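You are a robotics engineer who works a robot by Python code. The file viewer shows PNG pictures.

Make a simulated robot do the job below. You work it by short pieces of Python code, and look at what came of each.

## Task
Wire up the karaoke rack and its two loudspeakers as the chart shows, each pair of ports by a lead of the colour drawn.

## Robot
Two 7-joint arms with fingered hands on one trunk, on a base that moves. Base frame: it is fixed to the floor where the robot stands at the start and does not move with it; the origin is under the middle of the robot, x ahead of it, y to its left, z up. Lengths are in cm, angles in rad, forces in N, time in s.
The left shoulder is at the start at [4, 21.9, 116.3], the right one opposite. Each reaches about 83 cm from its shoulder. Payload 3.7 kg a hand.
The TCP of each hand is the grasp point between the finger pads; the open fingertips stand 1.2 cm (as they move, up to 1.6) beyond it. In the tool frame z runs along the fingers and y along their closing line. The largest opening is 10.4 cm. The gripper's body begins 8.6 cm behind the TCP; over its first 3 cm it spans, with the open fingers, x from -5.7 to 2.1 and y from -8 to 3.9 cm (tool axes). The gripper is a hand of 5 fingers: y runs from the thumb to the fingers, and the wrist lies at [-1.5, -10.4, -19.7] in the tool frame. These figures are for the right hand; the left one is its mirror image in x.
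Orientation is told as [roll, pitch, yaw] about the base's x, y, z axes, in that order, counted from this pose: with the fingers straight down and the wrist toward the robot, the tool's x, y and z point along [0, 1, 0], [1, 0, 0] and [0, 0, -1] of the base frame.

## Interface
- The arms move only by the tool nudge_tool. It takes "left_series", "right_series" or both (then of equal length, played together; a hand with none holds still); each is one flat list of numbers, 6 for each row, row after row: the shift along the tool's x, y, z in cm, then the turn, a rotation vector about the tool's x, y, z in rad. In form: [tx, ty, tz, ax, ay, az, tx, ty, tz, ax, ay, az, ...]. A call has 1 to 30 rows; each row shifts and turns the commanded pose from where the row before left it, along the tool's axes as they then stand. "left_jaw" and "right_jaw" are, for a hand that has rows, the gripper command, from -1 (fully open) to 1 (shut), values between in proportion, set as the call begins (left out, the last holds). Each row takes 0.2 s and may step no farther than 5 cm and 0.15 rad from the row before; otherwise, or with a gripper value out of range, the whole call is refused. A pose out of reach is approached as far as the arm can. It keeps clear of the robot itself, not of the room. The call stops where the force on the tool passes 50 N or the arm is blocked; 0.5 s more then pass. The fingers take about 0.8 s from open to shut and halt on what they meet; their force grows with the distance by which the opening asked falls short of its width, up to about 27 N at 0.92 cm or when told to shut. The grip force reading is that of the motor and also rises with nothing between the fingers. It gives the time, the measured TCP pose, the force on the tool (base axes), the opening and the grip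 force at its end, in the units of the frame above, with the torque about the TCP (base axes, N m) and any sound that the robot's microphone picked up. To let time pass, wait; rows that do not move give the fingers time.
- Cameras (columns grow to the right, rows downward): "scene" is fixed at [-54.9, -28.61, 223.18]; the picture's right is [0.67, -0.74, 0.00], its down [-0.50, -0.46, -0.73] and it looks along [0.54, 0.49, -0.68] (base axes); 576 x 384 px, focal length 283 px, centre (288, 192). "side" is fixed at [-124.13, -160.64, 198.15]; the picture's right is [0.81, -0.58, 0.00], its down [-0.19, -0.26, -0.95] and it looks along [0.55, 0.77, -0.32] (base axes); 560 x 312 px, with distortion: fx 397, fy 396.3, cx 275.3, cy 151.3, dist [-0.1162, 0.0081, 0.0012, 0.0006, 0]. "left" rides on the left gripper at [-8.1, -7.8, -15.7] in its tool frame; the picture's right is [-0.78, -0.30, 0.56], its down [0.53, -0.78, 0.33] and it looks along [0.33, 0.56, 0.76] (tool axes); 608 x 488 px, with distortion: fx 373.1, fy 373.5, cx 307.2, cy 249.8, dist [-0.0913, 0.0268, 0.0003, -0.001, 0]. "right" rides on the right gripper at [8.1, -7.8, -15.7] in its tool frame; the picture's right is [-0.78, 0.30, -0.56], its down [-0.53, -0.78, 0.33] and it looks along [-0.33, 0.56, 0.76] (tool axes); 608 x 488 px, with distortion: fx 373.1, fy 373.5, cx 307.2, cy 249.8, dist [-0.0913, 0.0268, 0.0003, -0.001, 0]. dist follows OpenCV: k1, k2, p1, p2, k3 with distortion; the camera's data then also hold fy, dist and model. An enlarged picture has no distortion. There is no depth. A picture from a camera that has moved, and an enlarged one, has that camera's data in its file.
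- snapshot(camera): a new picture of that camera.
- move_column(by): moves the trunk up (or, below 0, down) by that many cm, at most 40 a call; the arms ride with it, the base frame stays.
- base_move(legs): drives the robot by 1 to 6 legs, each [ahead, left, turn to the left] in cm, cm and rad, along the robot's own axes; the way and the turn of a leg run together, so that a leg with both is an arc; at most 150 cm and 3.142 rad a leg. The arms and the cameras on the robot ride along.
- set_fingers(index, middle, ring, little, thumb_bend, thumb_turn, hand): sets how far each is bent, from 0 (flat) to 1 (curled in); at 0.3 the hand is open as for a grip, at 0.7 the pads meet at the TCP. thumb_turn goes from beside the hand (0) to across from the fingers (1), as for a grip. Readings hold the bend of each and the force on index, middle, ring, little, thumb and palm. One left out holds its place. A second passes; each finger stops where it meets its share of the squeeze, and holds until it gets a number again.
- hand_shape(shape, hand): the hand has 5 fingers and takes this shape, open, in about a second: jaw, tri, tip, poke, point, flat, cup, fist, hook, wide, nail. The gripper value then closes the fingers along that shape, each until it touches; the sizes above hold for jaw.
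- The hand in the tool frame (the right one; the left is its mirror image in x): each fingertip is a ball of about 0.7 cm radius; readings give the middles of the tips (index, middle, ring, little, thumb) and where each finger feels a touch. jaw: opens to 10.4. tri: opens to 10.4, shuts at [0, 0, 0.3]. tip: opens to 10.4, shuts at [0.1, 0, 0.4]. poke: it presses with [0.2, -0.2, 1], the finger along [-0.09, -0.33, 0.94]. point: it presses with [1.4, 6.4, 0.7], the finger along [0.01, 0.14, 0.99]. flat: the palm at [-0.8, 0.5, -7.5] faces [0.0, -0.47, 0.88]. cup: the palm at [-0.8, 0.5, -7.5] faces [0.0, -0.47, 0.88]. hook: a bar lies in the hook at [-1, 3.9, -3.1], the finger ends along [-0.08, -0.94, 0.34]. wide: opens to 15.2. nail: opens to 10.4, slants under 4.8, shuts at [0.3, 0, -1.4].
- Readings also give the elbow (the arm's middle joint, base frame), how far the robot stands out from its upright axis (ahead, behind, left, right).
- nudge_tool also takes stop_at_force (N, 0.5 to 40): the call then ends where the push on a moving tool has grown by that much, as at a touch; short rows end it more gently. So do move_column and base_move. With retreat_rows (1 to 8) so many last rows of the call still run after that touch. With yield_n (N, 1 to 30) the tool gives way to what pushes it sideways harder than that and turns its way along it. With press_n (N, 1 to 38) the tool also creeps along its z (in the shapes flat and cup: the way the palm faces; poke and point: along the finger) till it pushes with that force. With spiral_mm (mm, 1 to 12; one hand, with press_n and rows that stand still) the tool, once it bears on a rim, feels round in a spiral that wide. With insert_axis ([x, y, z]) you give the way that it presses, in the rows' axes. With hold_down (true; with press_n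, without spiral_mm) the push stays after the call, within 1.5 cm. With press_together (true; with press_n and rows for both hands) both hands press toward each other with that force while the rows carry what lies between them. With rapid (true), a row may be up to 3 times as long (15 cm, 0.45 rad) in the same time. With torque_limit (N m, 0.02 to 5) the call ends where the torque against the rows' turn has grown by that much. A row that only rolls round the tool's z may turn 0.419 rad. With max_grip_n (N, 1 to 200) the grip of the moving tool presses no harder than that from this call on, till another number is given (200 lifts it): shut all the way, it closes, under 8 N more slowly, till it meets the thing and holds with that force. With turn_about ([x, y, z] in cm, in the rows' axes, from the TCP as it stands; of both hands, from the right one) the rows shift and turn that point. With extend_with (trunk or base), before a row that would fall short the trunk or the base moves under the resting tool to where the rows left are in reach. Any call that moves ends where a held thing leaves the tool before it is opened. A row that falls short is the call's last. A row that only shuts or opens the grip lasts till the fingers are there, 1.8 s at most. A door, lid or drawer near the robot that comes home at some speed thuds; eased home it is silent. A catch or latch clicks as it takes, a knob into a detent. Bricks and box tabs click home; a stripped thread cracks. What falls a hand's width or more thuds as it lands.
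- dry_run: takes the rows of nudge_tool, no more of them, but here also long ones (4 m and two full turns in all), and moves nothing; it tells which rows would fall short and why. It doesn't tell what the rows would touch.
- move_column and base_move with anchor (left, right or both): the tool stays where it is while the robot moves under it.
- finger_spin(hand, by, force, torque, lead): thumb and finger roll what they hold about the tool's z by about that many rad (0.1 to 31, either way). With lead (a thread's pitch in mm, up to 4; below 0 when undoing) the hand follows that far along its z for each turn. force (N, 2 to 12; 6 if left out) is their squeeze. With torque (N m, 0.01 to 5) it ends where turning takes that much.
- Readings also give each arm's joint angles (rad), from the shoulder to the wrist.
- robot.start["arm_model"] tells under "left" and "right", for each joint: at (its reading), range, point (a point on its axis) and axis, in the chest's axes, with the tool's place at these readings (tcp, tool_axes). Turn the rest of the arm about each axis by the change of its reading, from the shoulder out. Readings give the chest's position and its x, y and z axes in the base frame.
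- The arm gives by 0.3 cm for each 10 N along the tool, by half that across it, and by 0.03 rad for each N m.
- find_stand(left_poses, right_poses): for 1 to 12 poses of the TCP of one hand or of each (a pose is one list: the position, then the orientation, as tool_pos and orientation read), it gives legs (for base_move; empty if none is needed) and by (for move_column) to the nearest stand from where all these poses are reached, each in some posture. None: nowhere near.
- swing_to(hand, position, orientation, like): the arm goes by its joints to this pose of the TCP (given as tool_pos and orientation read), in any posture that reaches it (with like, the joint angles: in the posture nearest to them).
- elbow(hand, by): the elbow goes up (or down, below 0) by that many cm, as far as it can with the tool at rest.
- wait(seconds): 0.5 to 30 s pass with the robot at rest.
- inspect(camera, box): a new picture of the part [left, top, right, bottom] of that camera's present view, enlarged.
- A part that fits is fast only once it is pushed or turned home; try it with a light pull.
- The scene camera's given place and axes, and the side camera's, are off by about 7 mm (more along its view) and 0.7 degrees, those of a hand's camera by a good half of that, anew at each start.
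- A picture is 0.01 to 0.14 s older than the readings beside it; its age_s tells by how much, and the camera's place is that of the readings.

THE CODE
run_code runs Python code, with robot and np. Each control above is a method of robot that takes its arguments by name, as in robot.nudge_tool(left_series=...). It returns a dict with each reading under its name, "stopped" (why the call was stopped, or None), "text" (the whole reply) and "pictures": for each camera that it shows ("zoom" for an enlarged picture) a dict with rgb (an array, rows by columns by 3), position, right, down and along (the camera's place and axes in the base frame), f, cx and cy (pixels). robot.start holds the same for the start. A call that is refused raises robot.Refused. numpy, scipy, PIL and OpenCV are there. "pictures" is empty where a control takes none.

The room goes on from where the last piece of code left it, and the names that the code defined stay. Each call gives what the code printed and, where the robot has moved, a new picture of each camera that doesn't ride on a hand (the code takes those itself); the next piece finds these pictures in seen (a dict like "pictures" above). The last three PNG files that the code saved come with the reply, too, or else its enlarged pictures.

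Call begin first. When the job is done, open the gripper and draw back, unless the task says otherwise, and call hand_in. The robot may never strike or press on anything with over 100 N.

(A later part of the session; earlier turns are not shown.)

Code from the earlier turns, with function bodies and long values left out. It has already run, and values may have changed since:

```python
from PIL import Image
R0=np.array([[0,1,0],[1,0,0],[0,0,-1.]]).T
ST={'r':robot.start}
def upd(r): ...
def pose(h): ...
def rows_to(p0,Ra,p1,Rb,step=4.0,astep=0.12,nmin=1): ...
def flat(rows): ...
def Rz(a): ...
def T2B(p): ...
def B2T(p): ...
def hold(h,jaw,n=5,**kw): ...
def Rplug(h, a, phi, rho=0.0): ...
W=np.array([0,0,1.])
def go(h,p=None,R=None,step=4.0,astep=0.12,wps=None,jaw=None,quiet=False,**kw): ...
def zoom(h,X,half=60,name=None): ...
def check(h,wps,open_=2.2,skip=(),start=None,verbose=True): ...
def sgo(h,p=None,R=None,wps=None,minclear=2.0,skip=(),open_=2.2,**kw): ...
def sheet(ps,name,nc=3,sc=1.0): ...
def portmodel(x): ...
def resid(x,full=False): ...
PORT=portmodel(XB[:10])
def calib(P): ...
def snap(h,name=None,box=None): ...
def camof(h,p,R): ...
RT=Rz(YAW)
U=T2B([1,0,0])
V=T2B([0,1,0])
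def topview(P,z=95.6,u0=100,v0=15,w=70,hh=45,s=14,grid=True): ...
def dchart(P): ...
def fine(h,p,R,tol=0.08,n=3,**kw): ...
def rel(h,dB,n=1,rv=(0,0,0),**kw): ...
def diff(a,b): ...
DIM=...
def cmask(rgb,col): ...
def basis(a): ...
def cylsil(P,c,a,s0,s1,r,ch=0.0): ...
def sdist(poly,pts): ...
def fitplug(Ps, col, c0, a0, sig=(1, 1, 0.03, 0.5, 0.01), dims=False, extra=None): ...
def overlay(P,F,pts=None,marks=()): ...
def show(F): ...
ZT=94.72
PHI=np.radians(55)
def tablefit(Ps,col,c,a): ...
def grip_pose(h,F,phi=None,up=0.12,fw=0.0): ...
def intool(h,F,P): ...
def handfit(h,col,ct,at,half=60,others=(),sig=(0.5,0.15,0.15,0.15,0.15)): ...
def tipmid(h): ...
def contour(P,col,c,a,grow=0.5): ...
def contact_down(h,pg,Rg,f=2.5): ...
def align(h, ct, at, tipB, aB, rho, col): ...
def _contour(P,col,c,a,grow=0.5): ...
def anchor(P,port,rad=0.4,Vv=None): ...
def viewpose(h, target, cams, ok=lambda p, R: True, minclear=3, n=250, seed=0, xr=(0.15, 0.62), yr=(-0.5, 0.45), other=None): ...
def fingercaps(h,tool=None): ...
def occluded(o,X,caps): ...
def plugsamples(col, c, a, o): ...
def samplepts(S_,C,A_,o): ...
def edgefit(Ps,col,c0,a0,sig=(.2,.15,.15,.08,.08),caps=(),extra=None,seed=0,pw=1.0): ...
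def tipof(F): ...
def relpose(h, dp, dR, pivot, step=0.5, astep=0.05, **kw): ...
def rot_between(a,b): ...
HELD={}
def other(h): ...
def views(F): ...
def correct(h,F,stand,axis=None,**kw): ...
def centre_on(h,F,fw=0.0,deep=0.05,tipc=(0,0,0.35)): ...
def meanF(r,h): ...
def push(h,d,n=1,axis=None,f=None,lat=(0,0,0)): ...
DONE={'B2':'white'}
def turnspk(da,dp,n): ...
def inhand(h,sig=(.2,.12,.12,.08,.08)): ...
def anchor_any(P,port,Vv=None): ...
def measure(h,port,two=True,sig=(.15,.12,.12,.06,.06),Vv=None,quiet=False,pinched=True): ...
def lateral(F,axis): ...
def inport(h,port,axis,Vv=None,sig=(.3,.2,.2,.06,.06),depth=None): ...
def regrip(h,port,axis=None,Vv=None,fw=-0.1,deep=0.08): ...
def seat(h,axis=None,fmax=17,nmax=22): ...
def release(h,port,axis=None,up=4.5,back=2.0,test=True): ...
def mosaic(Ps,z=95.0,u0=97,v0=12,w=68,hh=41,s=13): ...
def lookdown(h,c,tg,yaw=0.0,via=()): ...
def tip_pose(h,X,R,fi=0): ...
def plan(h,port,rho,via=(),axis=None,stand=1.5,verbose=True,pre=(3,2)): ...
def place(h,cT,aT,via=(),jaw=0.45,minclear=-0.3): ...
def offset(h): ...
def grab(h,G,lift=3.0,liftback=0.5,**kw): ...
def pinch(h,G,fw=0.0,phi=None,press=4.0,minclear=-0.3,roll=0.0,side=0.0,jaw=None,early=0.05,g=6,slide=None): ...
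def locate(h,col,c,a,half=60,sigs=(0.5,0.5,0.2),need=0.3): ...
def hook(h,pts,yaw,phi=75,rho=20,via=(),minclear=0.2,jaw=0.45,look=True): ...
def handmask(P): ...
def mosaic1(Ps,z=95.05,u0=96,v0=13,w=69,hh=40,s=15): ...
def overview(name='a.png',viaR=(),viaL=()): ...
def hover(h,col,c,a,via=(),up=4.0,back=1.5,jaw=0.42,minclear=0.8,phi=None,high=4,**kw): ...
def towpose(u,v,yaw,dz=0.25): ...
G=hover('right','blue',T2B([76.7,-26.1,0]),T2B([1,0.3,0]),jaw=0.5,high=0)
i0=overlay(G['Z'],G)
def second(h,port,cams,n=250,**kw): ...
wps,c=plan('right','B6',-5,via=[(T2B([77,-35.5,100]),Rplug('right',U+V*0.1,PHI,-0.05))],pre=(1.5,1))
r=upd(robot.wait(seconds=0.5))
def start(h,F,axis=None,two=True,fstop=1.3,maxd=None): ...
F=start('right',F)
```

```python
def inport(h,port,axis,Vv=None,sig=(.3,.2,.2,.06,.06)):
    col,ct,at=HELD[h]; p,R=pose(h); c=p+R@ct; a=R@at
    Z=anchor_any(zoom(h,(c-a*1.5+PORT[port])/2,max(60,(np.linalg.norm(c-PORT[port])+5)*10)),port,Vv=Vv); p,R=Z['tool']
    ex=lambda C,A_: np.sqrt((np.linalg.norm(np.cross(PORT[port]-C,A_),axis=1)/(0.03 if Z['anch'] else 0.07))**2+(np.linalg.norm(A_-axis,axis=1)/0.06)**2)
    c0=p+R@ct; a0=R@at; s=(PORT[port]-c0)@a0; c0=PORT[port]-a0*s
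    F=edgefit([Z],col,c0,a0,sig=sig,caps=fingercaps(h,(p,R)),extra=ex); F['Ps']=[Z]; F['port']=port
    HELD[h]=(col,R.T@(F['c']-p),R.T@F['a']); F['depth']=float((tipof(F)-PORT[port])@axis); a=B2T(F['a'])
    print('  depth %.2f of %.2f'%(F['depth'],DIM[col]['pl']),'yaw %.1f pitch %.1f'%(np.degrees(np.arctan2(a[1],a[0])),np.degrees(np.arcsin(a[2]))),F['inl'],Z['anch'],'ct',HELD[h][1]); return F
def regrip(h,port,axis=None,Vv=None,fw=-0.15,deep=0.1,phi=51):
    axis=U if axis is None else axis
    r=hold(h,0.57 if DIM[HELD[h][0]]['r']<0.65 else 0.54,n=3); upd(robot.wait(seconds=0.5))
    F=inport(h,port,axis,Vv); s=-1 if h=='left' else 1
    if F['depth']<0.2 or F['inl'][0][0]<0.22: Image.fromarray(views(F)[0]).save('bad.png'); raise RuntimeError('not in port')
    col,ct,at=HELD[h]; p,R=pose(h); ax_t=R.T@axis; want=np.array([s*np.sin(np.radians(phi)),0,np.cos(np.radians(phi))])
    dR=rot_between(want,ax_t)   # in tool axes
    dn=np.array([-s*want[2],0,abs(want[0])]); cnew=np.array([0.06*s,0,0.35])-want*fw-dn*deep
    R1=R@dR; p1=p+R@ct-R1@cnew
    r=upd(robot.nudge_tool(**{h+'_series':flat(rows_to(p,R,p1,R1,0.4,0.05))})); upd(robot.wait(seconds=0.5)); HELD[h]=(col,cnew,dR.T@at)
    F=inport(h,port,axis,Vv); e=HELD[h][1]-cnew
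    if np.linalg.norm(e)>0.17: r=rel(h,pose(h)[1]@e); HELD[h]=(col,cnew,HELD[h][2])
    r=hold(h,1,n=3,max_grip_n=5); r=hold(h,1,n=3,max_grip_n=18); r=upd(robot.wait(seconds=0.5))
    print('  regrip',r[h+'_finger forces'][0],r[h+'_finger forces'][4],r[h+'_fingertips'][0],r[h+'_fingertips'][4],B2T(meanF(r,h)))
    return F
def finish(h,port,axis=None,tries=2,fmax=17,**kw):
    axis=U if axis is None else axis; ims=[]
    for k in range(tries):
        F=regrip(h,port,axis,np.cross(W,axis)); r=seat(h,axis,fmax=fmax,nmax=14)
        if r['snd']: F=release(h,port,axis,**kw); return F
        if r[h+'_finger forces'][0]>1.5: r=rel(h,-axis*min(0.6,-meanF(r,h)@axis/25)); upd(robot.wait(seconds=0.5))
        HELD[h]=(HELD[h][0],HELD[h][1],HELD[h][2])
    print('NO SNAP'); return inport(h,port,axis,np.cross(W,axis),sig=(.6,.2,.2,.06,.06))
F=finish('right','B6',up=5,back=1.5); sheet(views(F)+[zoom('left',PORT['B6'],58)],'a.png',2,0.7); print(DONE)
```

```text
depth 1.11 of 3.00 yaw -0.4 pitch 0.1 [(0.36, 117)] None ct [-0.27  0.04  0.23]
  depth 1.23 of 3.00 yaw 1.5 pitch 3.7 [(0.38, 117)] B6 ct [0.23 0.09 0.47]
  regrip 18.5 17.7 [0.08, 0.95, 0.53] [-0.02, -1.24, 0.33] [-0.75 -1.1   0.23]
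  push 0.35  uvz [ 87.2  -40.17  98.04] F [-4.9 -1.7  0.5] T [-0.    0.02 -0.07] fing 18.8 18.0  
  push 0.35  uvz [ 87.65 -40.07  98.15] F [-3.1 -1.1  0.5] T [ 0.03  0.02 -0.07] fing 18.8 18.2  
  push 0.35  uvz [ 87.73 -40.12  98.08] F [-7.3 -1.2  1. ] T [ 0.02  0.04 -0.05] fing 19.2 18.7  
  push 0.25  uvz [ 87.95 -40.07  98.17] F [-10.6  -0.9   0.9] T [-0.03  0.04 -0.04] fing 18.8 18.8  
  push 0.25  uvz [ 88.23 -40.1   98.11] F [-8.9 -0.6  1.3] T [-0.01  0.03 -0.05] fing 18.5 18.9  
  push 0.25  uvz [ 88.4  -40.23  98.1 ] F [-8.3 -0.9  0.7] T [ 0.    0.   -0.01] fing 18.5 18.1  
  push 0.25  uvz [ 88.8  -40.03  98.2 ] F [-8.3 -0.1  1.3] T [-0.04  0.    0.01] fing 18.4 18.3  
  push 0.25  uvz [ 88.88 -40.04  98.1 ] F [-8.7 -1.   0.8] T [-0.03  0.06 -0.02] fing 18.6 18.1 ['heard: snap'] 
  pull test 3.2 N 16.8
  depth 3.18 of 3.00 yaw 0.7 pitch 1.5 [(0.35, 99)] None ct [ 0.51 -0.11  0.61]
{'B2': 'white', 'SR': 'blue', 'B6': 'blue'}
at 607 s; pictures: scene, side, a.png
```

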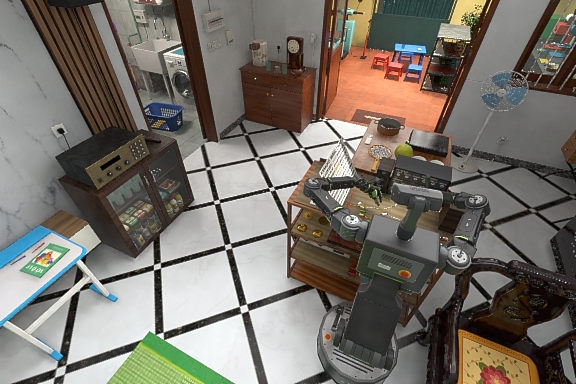

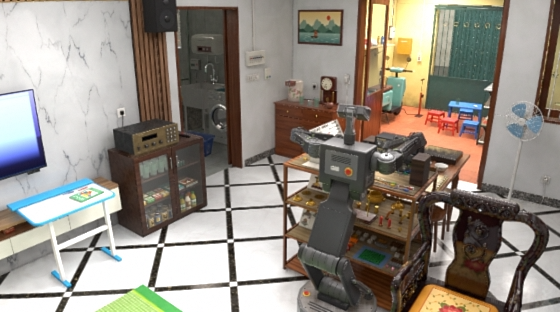

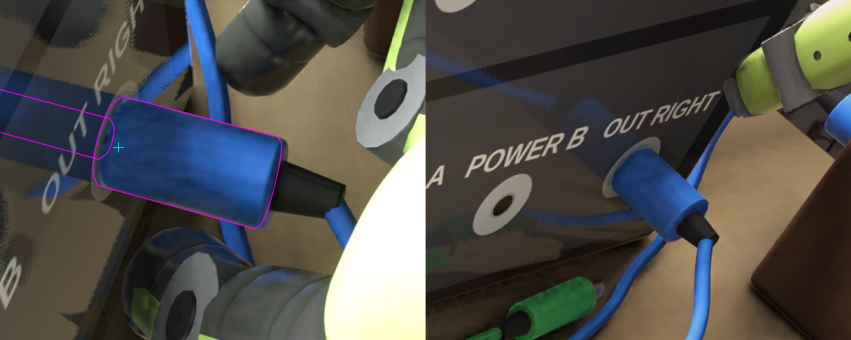

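```python
def park(h,via=()):
    if h=='left': sgo('left',wps=list(via)+[(T2B([60,6,124]),RT@Rz(0.2)@R0)],quiet=True)
    else: sgo('right',wps=list(via)+[(T2B([62,-54,122]),RT@Rz(-0.3)@R0)],quiet=True)
park('left',via=[(pose('left')[0]+W*8,None)])
def Rdir(h,yaw,phi=None,rho=0): return Rplug(h,T2B([np.cos(np.radians(yaw)),np.sin(np.radians(yaw)),0]),phi or PHI,np.radians(rho))
def D(yaw): return T2B([np.cos(np.radians(yaw)),np.sin(np.radians(yaw)),0])
G=hover('right','green',T2B([67.8,-1.9,0]),D(90),jaw=0.55,via=[(T2B([80,-34,110]),None),(T2B([72,-20,110]),Rdir('right',50))],minclear=0.3)
P=snap('right'); sheet([overlay(G['Z'],G),topview(P,z=95.1,u0=80,v0=12,w=24,hh=20,s=24)],'a.png',2)
```

```text
green c [67.73 -1.75 95.3 ] yaw 91.9 pitch 4.9 r 0.600 L 2.610 [(0.4, 99)]
at 615 s; pictures: scene, side, a.png
```

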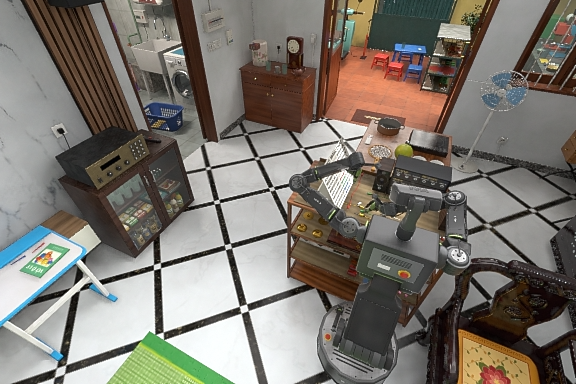

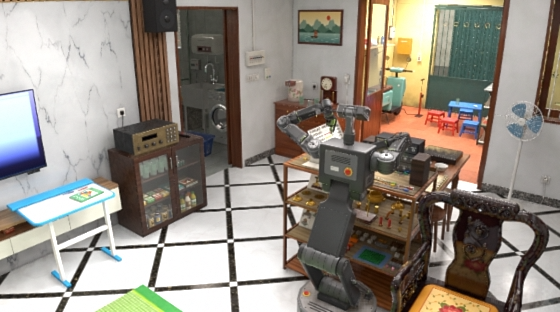

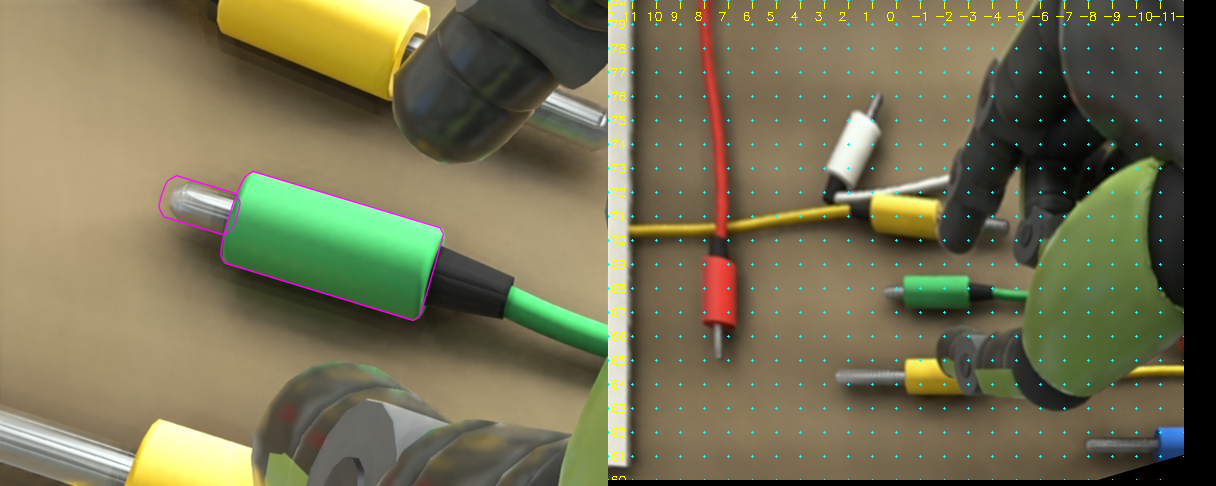

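```python
DIM['green'].update(pr=0.215,pl=0.9)
G=locate('right','green',G['c'],G['a']); i0=overlay(G['Z'],G)
F=grab('right',G,jaw=0.62,roll=2.5,g=8,lift=3.5,side=0.05); sheet([i0,overlay(F['Z'],F)],'a.png',2,0.7)
for rho in (0,15):
    wps,c=plan('right','B5',rho,via=[(T2B([74,-12,104]),Rdir('right',60)),(T2B([79,-28,103]),Rdir('right',20))],pre=(2,1.5))
```

```text
green c [67.73 -1.75 95.29] yaw 91.6 pitch 4.0 r 0.600 L 2.610 [(0.41, 99)]
  down: dz -0.17 F [-0.2  0.5  3.6] T(tool) [-0.02  0.   -0.05] [3.2, 0.0, 0.0, 0.0, 0.1, 0.0] [[-0.45, 1.7, 1.18], None, None, None, None]
  closed [8.6, 0.0, 0.1, 0.1, 7.1, 0.0] 0.9
  held 2.8 2.8 ct [-0.03 -0.07  0.35] at [ 0.85 -0.01  0.52] [(0.39, 73)] tips [0.12, 1.12, 0.42] [-0.05, -1.11, 0.3]
  offset down/ahead 0.02 -0.06
check right clear (0.5, 'rack', 'cam', 49) margin 0.38 err 0.00 q [ 1.68  0.12 -2.04  1.15 -2.02  1.58 -0.26]
check right clear (0.8, 'rack', 'cam', 49) margin 0.43 err 0.00 q [ 1.67  0.28 -1.92  1.27 -1.99  1.44 -0.23]
at 624 s; pictures: scene, side, a.png
```

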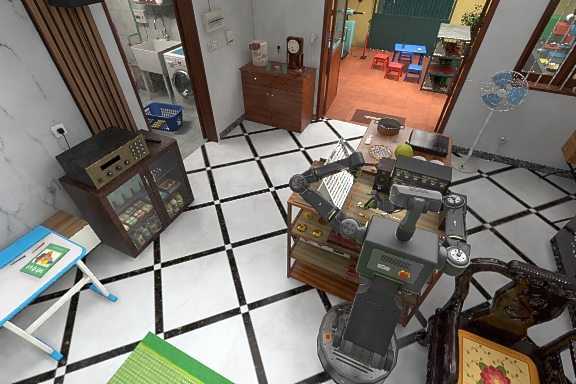

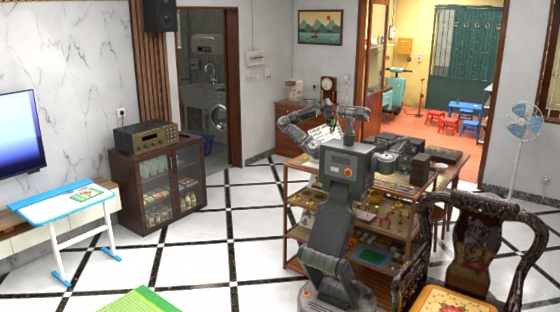

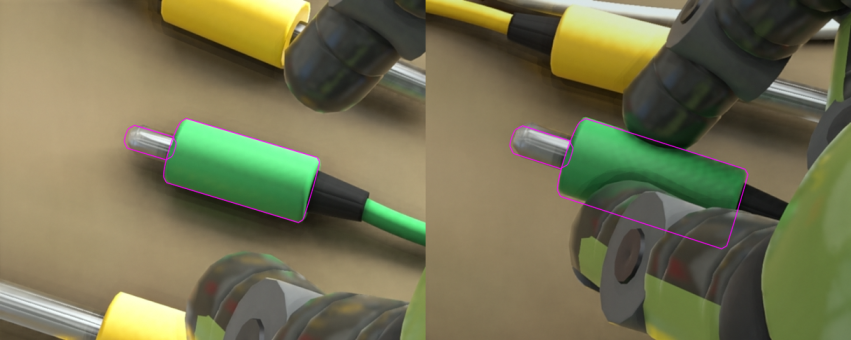

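```python
r=hold('right',1,n=2,max_grip_n=11)
wps,c=plan('right','B5',10,via=[(T2B([74,-6,103]),Rdir('right',70)),(T2B([81,-14,105]),Rdir('right',40)),(T2B([82,-26,104]),Rdir('right',15))],pre=(1.5,1.5))
sgo('right',wps=wps,minclear=0.3,open_=1.3,step=1.0,astep=0.05,skip=('tips',)); r=upd(robot.wait(seconds=0.5)); F=inhand('right',sig=(.2,.12,.12,.15,.15))
second('right','B5',[[64,-6,116],[68,-4,118]])
F=measure('right','B5'); sheet(views(F)+[snap('left')],'a.png',3,0.7)
```

```text
check right clear (0.6, 'rack', 'cam', 49) margin 0.38 err 0.00 q [ 1.68  0.23 -1.96  1.24 -1.99  1.49 -0.23]
right t=634.7 stop: None uvz [ 86.85 -35.1   98.26] F(uvz) [0.78 0.49 0.2 ] w 0.44 gf 4.8 q [ 1.63  0.29 -1.85  1.37 -2.09  1.6  -0.19]
  held 3.7 3.6 ct [-0.01 -0.09  0.35] at [ 0.86 -0.    0.51] [(0.34, 70)] tips [0.16, 0.97, 0.34] [-0.02, -1.08, 0.32]
  second cam [ 65.54  -6.61 120.57]
  tip-port [-1.42  0.15 -0.33] yaw -0.3 pitch 0.2 [(0.32, 67), (0.32, 40)] ['B5', 'B5'] ct [-0.11  0.02  0.6 ] at [ 0.86 -0.    0.51]
at 638 s; pictures: scene, side, a.png
```

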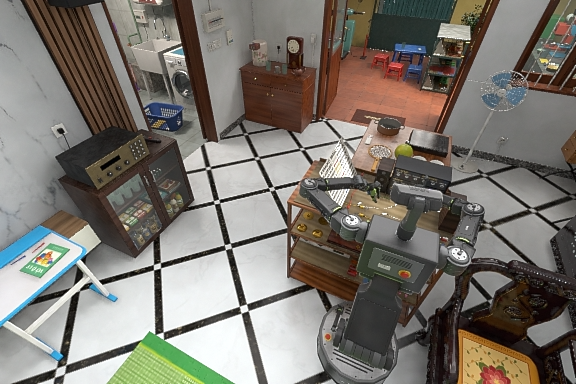

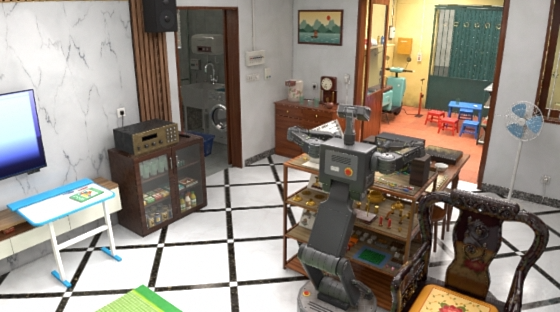

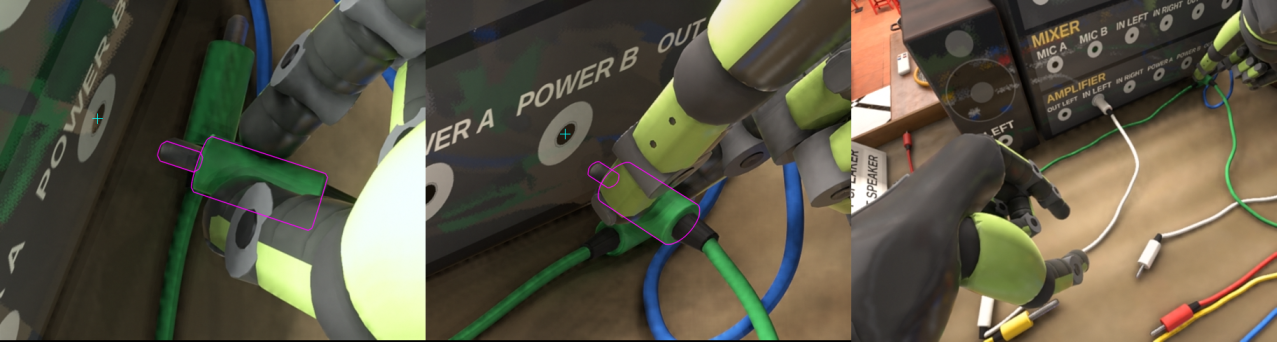

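```python
F=start('right',F,maxd=0.65); sheet(views(F['prev'])+views(F),'a.png',4,0.55)
```

```text
tip-port [-0.38 -0.09  0.03] yaw -1.4 pitch 1.0 [(0.29, 66), (0.3, 39)] ['B5', 'B5'] ct [-0.12  0.07  0.64] at [0.87 0.01 0.5 ]
  push 0.26  uvz [ 88.   -35.04  98.68] F [-0.1  0.3  0. ] T [ 0.02 -0.02  0.01] fing 3.7 3.6  
  push 0.20  uvz [ 88.21 -35.05  98.55] F [-1.   0.2  0.1] T [ 0.03 -0.01  0.02] fing 3.6 3.7  
  push 0.20  uvz [ 88.59 -35.1   98.67] F [-1.2  0.1  0.3] T [ 0.07 -0.   -0.01] fing 0.0 0.0  
  tip-port [-0.27 -0.42 -0.26] yaw -11.0 pitch -1.1 [(0.21, 31)] [None] ct [-0.79  0.02  0.48] at [0.85 0.19 0.5 ]
at 644 s; pictures: scene, side, a.png
```

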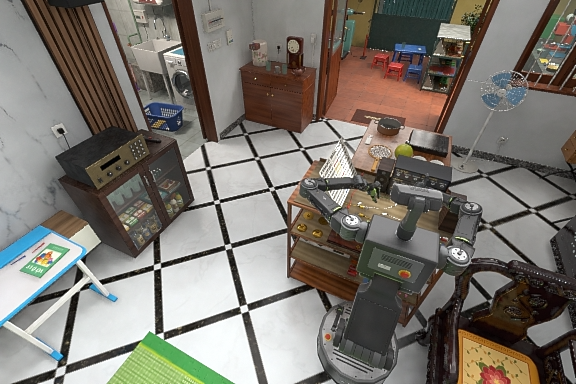

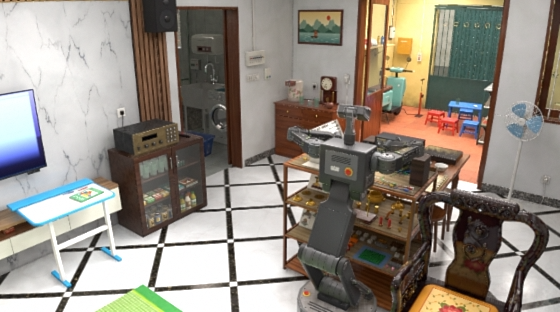

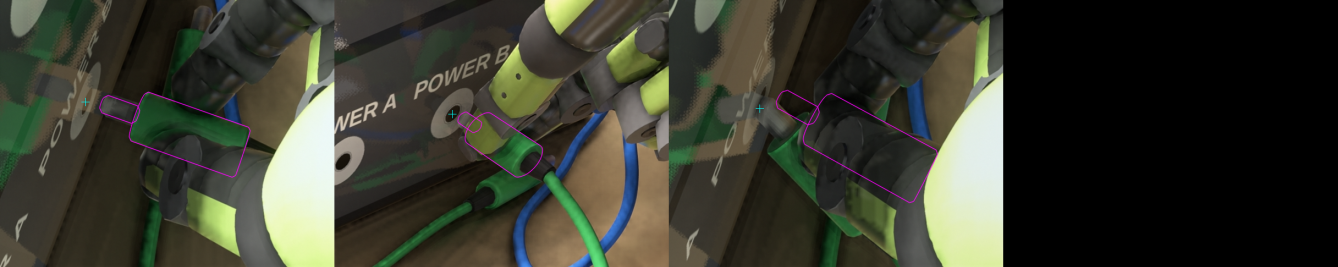

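```python
sheet([zoom('right',PORT['B5']-U*2,85),zoom('left',PORT['B5']-U*2,52)],'a.png',2); print(ST['r']['right_fingertips'],ST['r']['right_finger forces'])
Pp=F['prev']['Ps']; sheet([overlay(P,F['prev'],marks=[PORT['B5']])[100:400,100:500] for P in Pp],'b.png',2,1.5)
```

```text
[[0.15, 0.61, 0.31], [-0.89, -0.28, -5.79], [-2.53, -0.35, -6.53], [-3.64, -0.66, -6.96], [0.07, -0.46, 0.07]] [0.0, 0.1, 0.0, 0.0, 0.0, 0.0]
at 644 s; pictures: a.png, b.png
```

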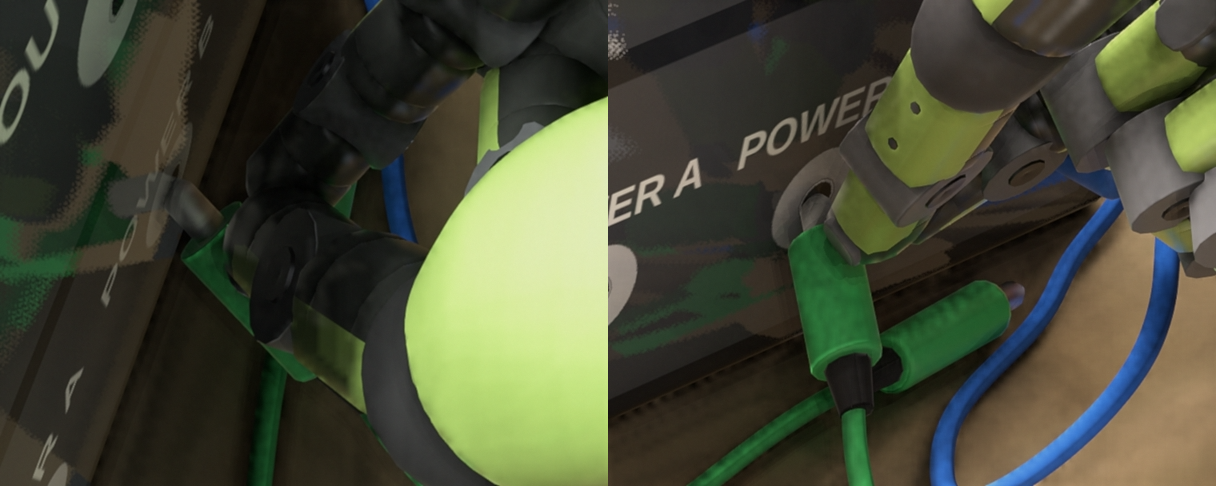

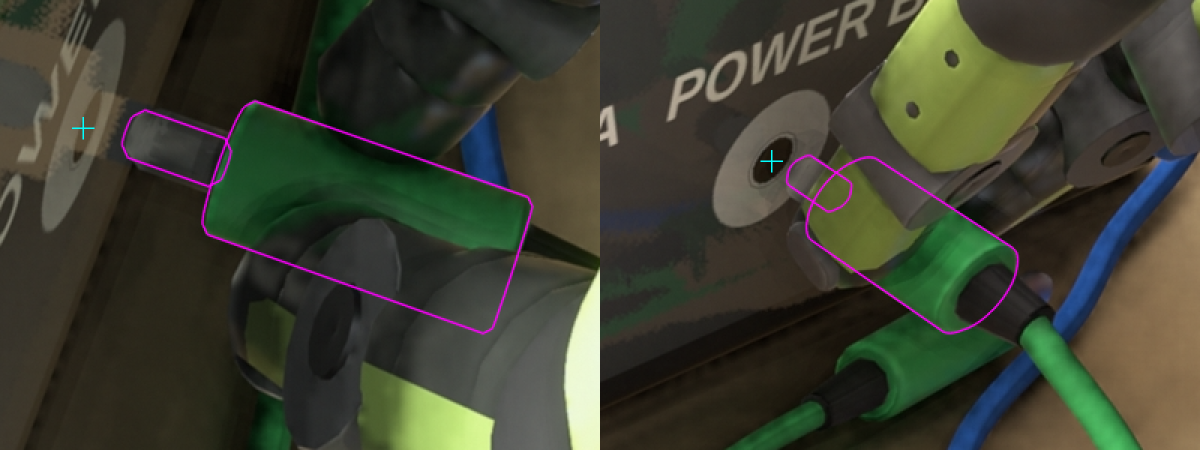

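```python
DIM['green'].update(pr=0.27,pl=0.95)
r=rel('right',W*0.8-U*0.3,2); r=hold('right',0.5,n=3); upd(robot.wait(seconds=0.5))
Za=anchor_any(zoom('right',PORT['B5']-U*1.5-W,75),'B5'); Zb=anchor_any(zoom('left',PORT['B5']-U*1.5-W,52),'B5'); print(Za['anch'],Zb['anch'])
best=None
for pit in (30,45):
  for yw in (-15,-30):
    a=T2B([np.cos(np.radians(pit))*np.cos(np.radians(yw)),np.cos(np.radians(pit))*np.sin(np.radians(yw)),np.sin(np.radians(pit))])
    F=edgefit([Za,Zb],'green',PORT['B5']-a*2.15,a,sig=(.2,.3,.3,.15,.15),caps=fingercaps('right'))
    if best is None or F['score']>best['score']: best=F
F=best; show(F); print(B2T(tipof(F)-PORT['B5'])); sheet([overlay(P,F,marks=[PORT['B5']]) for P in (Za,Zb)],'a.png',2)
```

```text
None None
green c [ 88.87 -34.43  96.48] yaw -25.4 pitch 23.8 r 0.600 L 2.610 [(0.33, 75), (0.24, 61)]
[ 0.2  -0.32 -0.66]
at 646 s; pictures: scene, side, a.png
```

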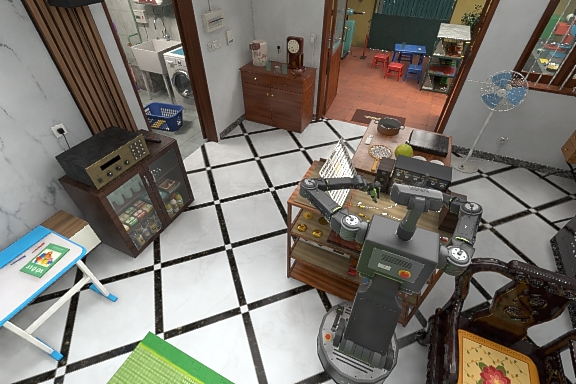

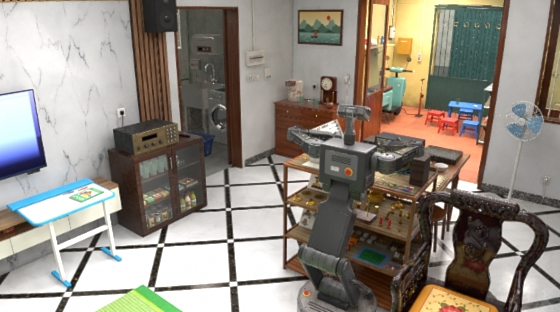

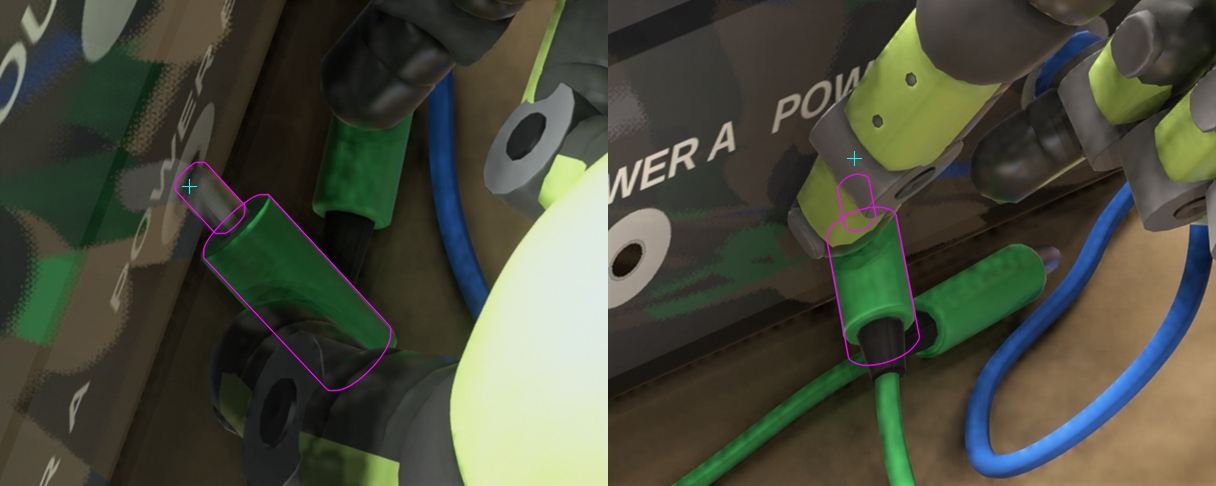

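```python
tipc=PORT['B5']+T2B([0.1,-0.05,-0.12])
ex=lambda C,A_: np.linalg.norm(C+A_*2.255-tipc,axis=1)/0.08
F=edgefit([Za,Zb],'green',tipc-F['a']*2.255,F['a'],sig=(.2,.3,.3,.15,.15),caps=fingercaps('right'),extra=ex); show(F)
Rn=Rdir('right',-17,np.radians(46),5); pn=F['c']-F['a']*0.15-Rn@np.array([0.06,0,0.35])-W*0.1
print(check('right',[(pn+W*1.5-U*0.7,Rn),(pn,Rn)],open_=1.8))
r=hold('right',0.57,n=3); r=go('right',wps=[(pn+W*1.3-U*0.6,Rn)],step=0.6,astep=0.05,quiet=True); upd(robot.wait(seconds=0.5))
Za=anchor_any(zoom('right',PORT['B5']-U*1.5-W,75),'B5'); Zb=anchor_any(zoom('left',PORT['B5']-U*1.5-W,52),'B5'); print(Za['anch'],Zb['anch'])
F=edgefit([Za,Zb],'green',F['c'],F['a'],sig=(.15,.15,.15,.08,.08),caps=fingercaps('right'),extra=ex); show(F)
sheet([overlay(P,F,marks=[PORT['B5']]) for P in (Za,Zb)],'a.png',2,0.8)
```

```text
green c [ 88.92 -34.44  96.57] yaw -23.5 pitch 33.7 r 0.600 L 2.610 [(0.34, 74), (0.21, 58)]
check right clear (0.5, 'rack', 'tip', 1) margin 0.32 err 0.00 q [ 1.6   0.01 -2.07  1.05 -2.04  1.66  0.15]
{'clear': (0.5, 'rack', 'tip', 1), 'margin': 0.31579226328586607, 'err': np.float64(4.54318590501346e-14), 'end': (array([94.71, -6.73, 96.6 ]), array([[ 0.72,  0.  ,  0.69],
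       [-0.06, -1.  ,  0.06],
       [ 0.69, -0.09, -0.72]]), array([ 1.6 ,  0.01, -2.07,  1.05, -2.04,  1.66,  0.15]))}
None None
green c [ 88.75 -34.28  96.74] yaw -23.1 pitch 31.4 r 0.600 L 2.610 [(0.45, 91), (0.04, 34)]
at 650 s; pictures: scene, side, a.png
```

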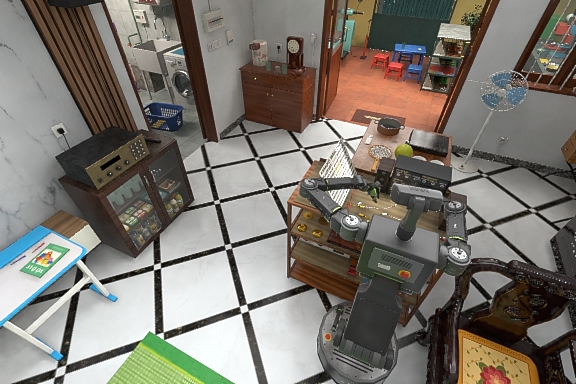

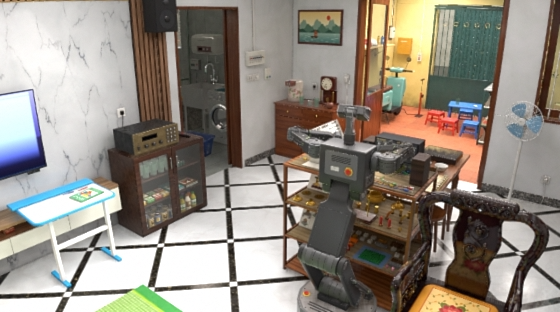

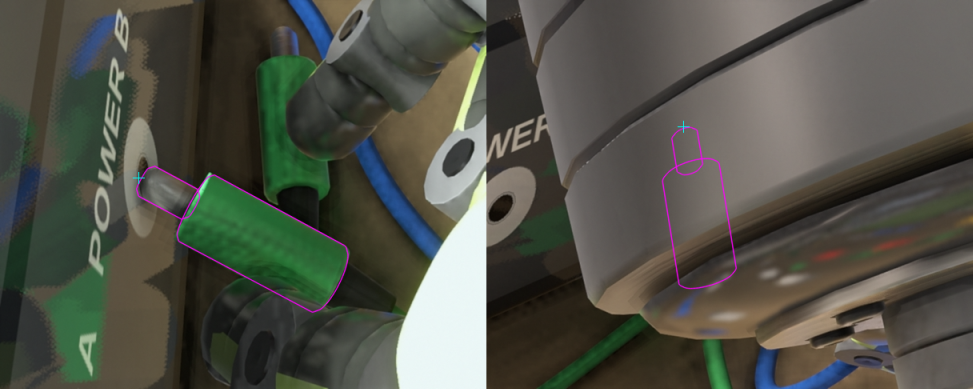

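```python
p,R=Za['tool']; d=F['c']-F['a']*0.15-W*0.1-(p+R@np.array([0.06,0,0.35]))
r=rel('right',d,4,stop_at_force=3); print(r['stopped'])
HELD['right']=('green',np.array([0.06,0,0.35])+R.T@(F['a']*0.15+W*0.1),R.T@F['a'])
r=hold('right',1,n=4,max_grip_n=4); print(r['right_finger forces'],B2T(r['right_wrist_force'])); upd(robot.wait(seconds=0.5))
F1=measure('right','B5',two=False,sig=(.2,.2,.2,.15,.15)); ims=views(F1)
c0=F1['c']; tp=tipof(F1); c1=PORT['B5']+U*(0.12-2.255)
for t in (0.33,0.66,1.0):
    a=(1-t)*F1['a']+t*U; a/=np.linalg.norm(a); ct_=(1-t)*tp+t*(PORT['B5']+U*0.12)-a*2.255
    p,R=pose('right'); r=relpose('right',ct_-c0,Rz(np.radians(17/3)),p+R@HELD['right'][1],step=0.25); c0=ct_
    r=upd(robot.wait(seconds=0.5)); print(B2T(meanF(r,'right')).round(1),r['right_finger forces'])
    p,R=pose('right'); HELD['right']=('green',HELD['right'][1],R.T@a); Fk=measure('right','B5',two=False,sig=(.2,.15,.15,.15,.2)); ims+=views(Fk)
sheet(ims,'a.png',4,0.55)
```

```text
None
[0.1, 0.0, 0.0, 0.0, 0.1, 0.0] [ 0.58 -0.49  1.6 ]
  tip-port [ 0.51  0.46 -0.61] yaw -7.3 pitch 22.9 [(0.11, 61)] ['B5'] ct [ 0.27 -0.02  0.45] at [ 0.91 -0.19  0.36]
[0.5 0.5 0.2] [0.0, 0.1, 0.1, 0.1, 0.0, 0.1]
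  tip-port [ 0.49  0.54 -0.41] yaw 2.7 pitch 16.6 [(0.14, 63)] ['B5'] ct [ 0.29 -0.04  0.6 ] at [ 0.85 -0.26  0.45]
[ 0.  -0.1 -0.5] [0.1, 0.1, 0.0, 0.1, 0.1, 0.0]
  tip-port [ 0.25  0.72 -0.07] yaw 8.9 pitch 16.0 [(0.12, 64)] ['B5'] ct [ 0.18 -0.23  0.71] at [ 0.84 -0.26  0.47]
[-0.3 -0.4 -0.2] [0.0, 0.0, 0.0, 0.0, 0.1, 0.0]
  tip-port [-0.08  0.18  0.53] yaw 0.0 pitch 19.2 [(0.11, 58)] ['B5'] ct [ 0.   -0.23  0.64] at [ 0.91 -0.02  0.42]
at 660 s; pictures: scene, side, a.png
```

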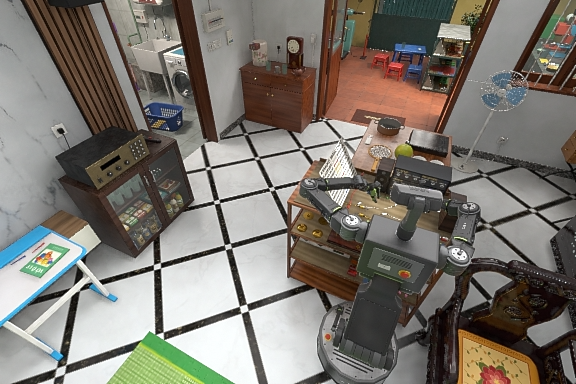

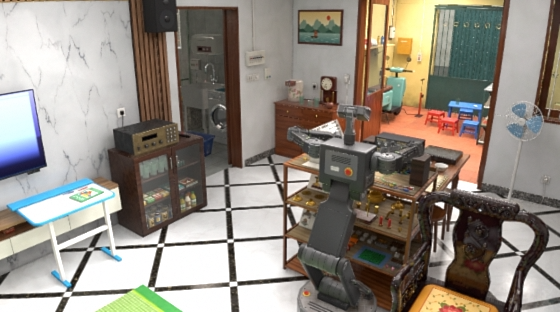

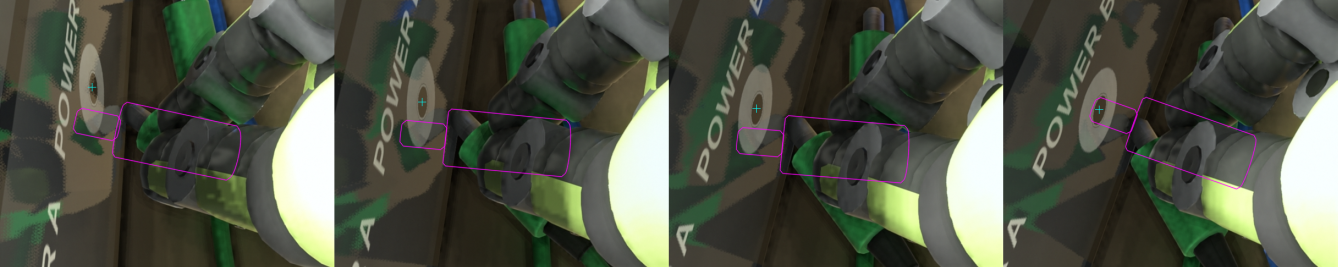

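```python
r=hold('right',0.5,n=3,max_grip_n=200); sgo('right',pose('right')[0]+W*5-U*3,None,minclear=0,skip=('tips',),quiet=True)
def overview(name='a.png',viaR=(),viaL=(),s=14):
    Pl=lookdown('left',[64,-5,135.],[76,4,95],0.1,via=viaL)
    Pr=lookdown('right',[64,-37,135.],[74,-50,95],-0.2,via=viaR)
    Image.fromarray(mosaic1([Pr,Pl],s=s)).save(name); return Pl,Pr
Pl,Pr=overview(viaL=[(pose('left')[0]+W*8,None)],viaR=[(pose('right')[0]+W*12-U*4,None)])
```

```text
at 672 s; pictures: scene, side, a.png
```

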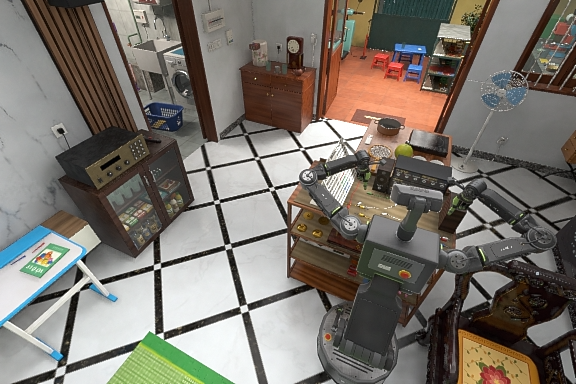

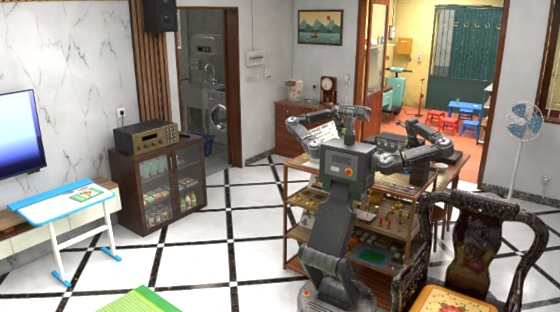

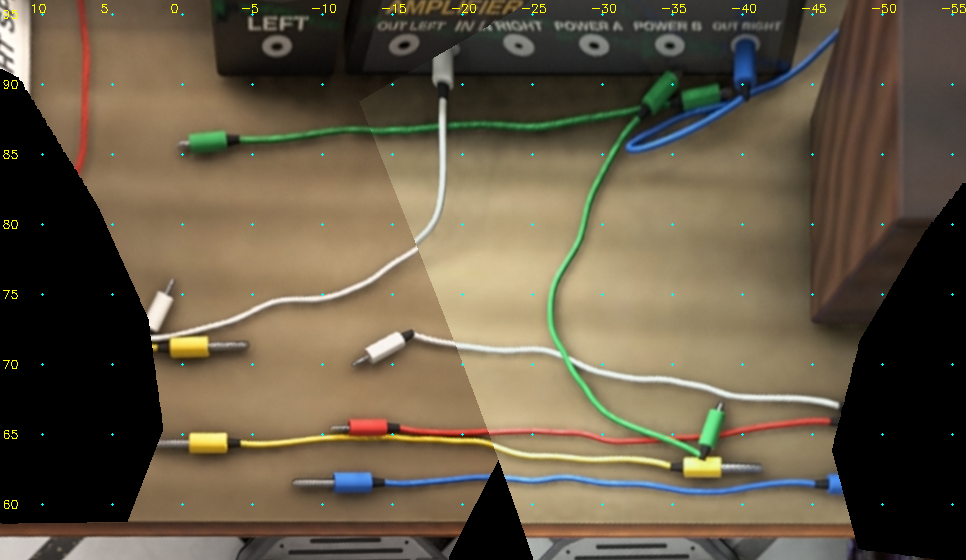

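```python
park('left')
pg,Rg,a=grip_pose('right',dict(c=T2B([65.3,-37.7,95.7]),a=D(-15))); ph=pg+W*4-a*1.5-Rg[:,1]*1.8
print(check('right',[(T2B([68,-36,114]),Rdir('right',40,np.radians(70))),(ph+W*4,Rg),(ph,Rg)]))
sgo('right',wps=[(T2B([68,-36,114]),Rdir('right',40,np.radians(70))),(ph+W*4,Rg),(ph,Rg)],jaw=0.5,max_grip_n=200,minclear=1); upd(robot.wait(seconds=0.5))
Z=zoom('right',T2B([65.3,-37.7,95.6]),62); Zs=zoom('side',T2B([65.3,-37.7,95.6]),24)
G=max([edgefit([Z],'green',T2B([65.3,-37.7,95.6]),D(-15)+W*pz,sig=(.4,.4,.15,.15,.1),caps=fingercaps('right',Z['tool'])) for pz in (-0.2,0,0.2)],key=lambda F:F['score'])
G=edgefit([Z],'green',G['c'],G['a'],sig=(.1,.1,.15,.05,.1),caps=fingercaps('right',Z['tool'])); show(G)
sheet([overlay(Z,G),Zs],'a.png',2)
```

```text
check right clear (4.4, 'table', 'tip', 0) margin 0.26 err 0.00 q [ 2.02  0.03 -2.22  2.05 -1.5   1.69  0.75]
{'clear': (4.4, 'table', 'tip', 0), 'margin': 0.26015781372720737, 'err': np.float64(4.414071768248713e-14), 'end': (array([ 71.74, -15.06, 100.11]), array([[ 0.82,  0.04,  0.57],
       [ 0.03, -1.  ,  0.02],
       [ 0.57,  0.  , -0.82]]), array([ 2.02,  0.03, -2.22,  2.05, -1.5 ,  1.69,  0.75]))}
right t=677.8 stop: None uvz [ 64.12 -35.54 100.02] F(uvz) [-0.38  0.12 -0.3 ] w 2.47 gf 0.0 q [ 1.94  0.09 -2.15  2.06 -1.55  1.78  0.76]
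green c [ 65.27 -37.98  95.46] yaw -19.2 pitch -14.3 r 0.600 L 2.610 [(0.38, 93)]
at 678 s; pictures: scene, side, a.png
```

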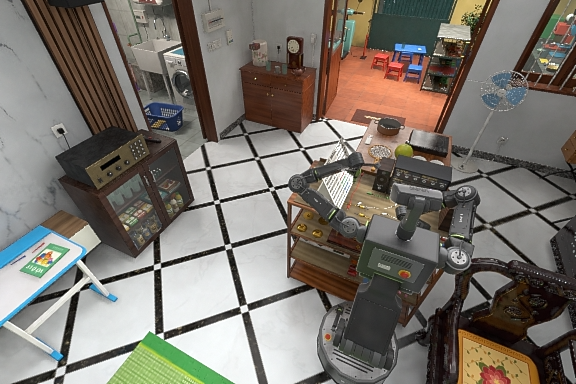

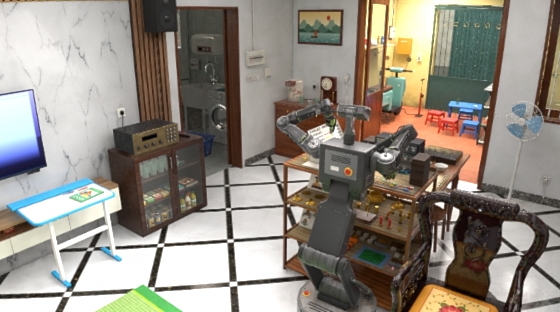

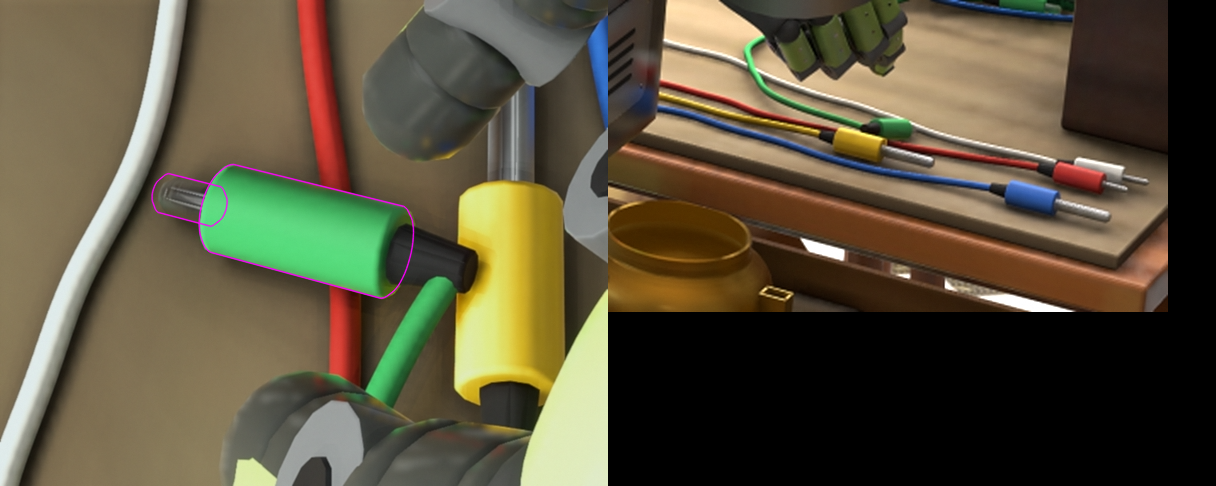

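```python
def settle(h,f=8.0):
    # press the open tips on the table till both bear
    for k in range(5):
        r=upd(robot.wait(seconds=0.5)); Fz=meanF(r,h)[2]
        if Fz>f-1: break
        r=rel(h,-W*min(0.25,max(0.08,(f-Fz)/30)))
    R=pose(h)[1]; tp=np.array(r[h+'_fingertips'])@R.T+pose(h)[0]
    print('  pressed F',B2T(meanF(r,h)).round(1),r[h+'_finger forces'],'tip z-ZT',(tp[[0,4],2]-ZT).round(2)); return r
phi=np.radians(66); Rg=Rdir('right',-8,phi,1.0); cg=G['c']+G['a']*0.45; pg=np.r_[cg[:2],ZT+0.72]-0.35*Rg[:,2]
sgo('right',pg+W*1.6,Rg,jaw=0.6,minclear=0,skip=('tips',),step=1.5,quiet=True); upd(robot.wait(seconds=0.6))
Z=zoom('right',G['c'],62); G2=edgefit([Z],'green',G['c'],G['a'],sig=(.12,.12,.03,.04,.05),caps=fingercaps('right',Z['tool'])); show(G2)
p,R=Z['tool']; d=G2['c']+G2['a']*0.45-(p+R@np.array([0,-0.03,0.35])); d[2]=0
r=upd(robot.nudge_tool(right_series=flat([list(R.T@(d-W*0.4))+[0,0,0]]+[list(R.T@(-W*0.25))+[0,0,0]]*7),stop_at_force=4))
r=settle('right',6); p,R=pose('right'); Z1=zoom('right',G['c'],62)
HELD['right']=('green',R.T@(G2['c']-p),R.T@G2['a'])
sheet([overlay(Z,G2),Z1],'a.png',2,0.7)
```

```text
green c [ 65.32 -37.89  95.46] yaw -16.6 pitch -16.1 r 0.600 L 2.610 [(0.27, 71)]
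  pressed F [-1.2 -0.1  7.1] [1.8, 0.0, 0.0, 0.0, 5.2, 0.1] tip z-ZT [0.59 0.84]
at 686 s; pictures: scene, side, a.png
```

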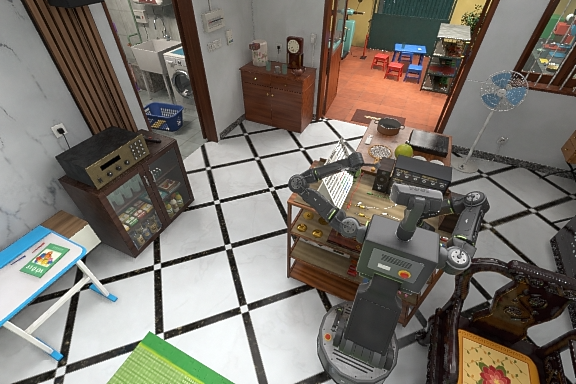

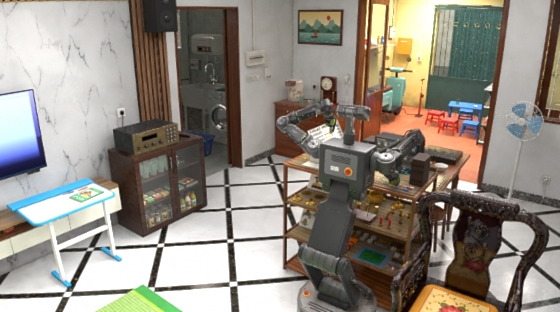

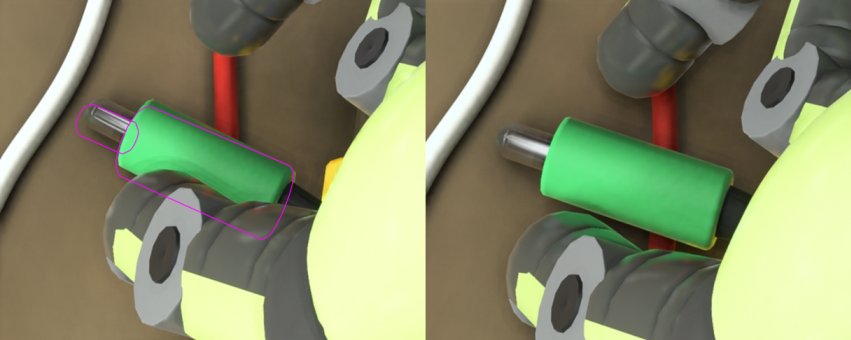

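```python
r=hold('right',1,n=4,max_grip_n=8); print(r['right_finger forces'],r['right_gripper_width'],r['right_fingertips'][0],r['right_fingertips'][4])
F0=inhand('right',sig=(.2,.15,.15,.12,.1))
r=rel('right',W*3.5,8); print(r['stopped']); r=hold('right',1,n=2,max_grip_n=12); upd(robot.wait(seconds=0.5)); F=inhand('right',sig=(.2,.15,.15,.12,.12)); print(offset('right'))
sheet([overlay(F0['Z'],F0),overlay(F['Z'],F)],'a.png',2,0.7)
```

```text
[7.5, 0.1, 0.0, 0.0, 12.0, 0.1] 1.07 [0.14, 1.02, 0.29] [0.06, -1.25, 0.16]
  held 7.5 12.0 ct [-0.47 -0.    0.16] at [ 0.78 -0.03  0.63] [(0.31, 66)] tips [0.14, 1.02, 0.29] [0.06, -1.25, 0.16]
None
  held 4.5 4.4 ct [-0.46 -0.01  0.24] at [ 0.82 -0.04  0.56] [(0.3, 66)] tips [0.08, 1.07, 0.38] [0.05, -1.22, 0.23]
(0.24198228712256864, -0.46746435010766535)
at 691 s; pictures: scene, side, a.png
```

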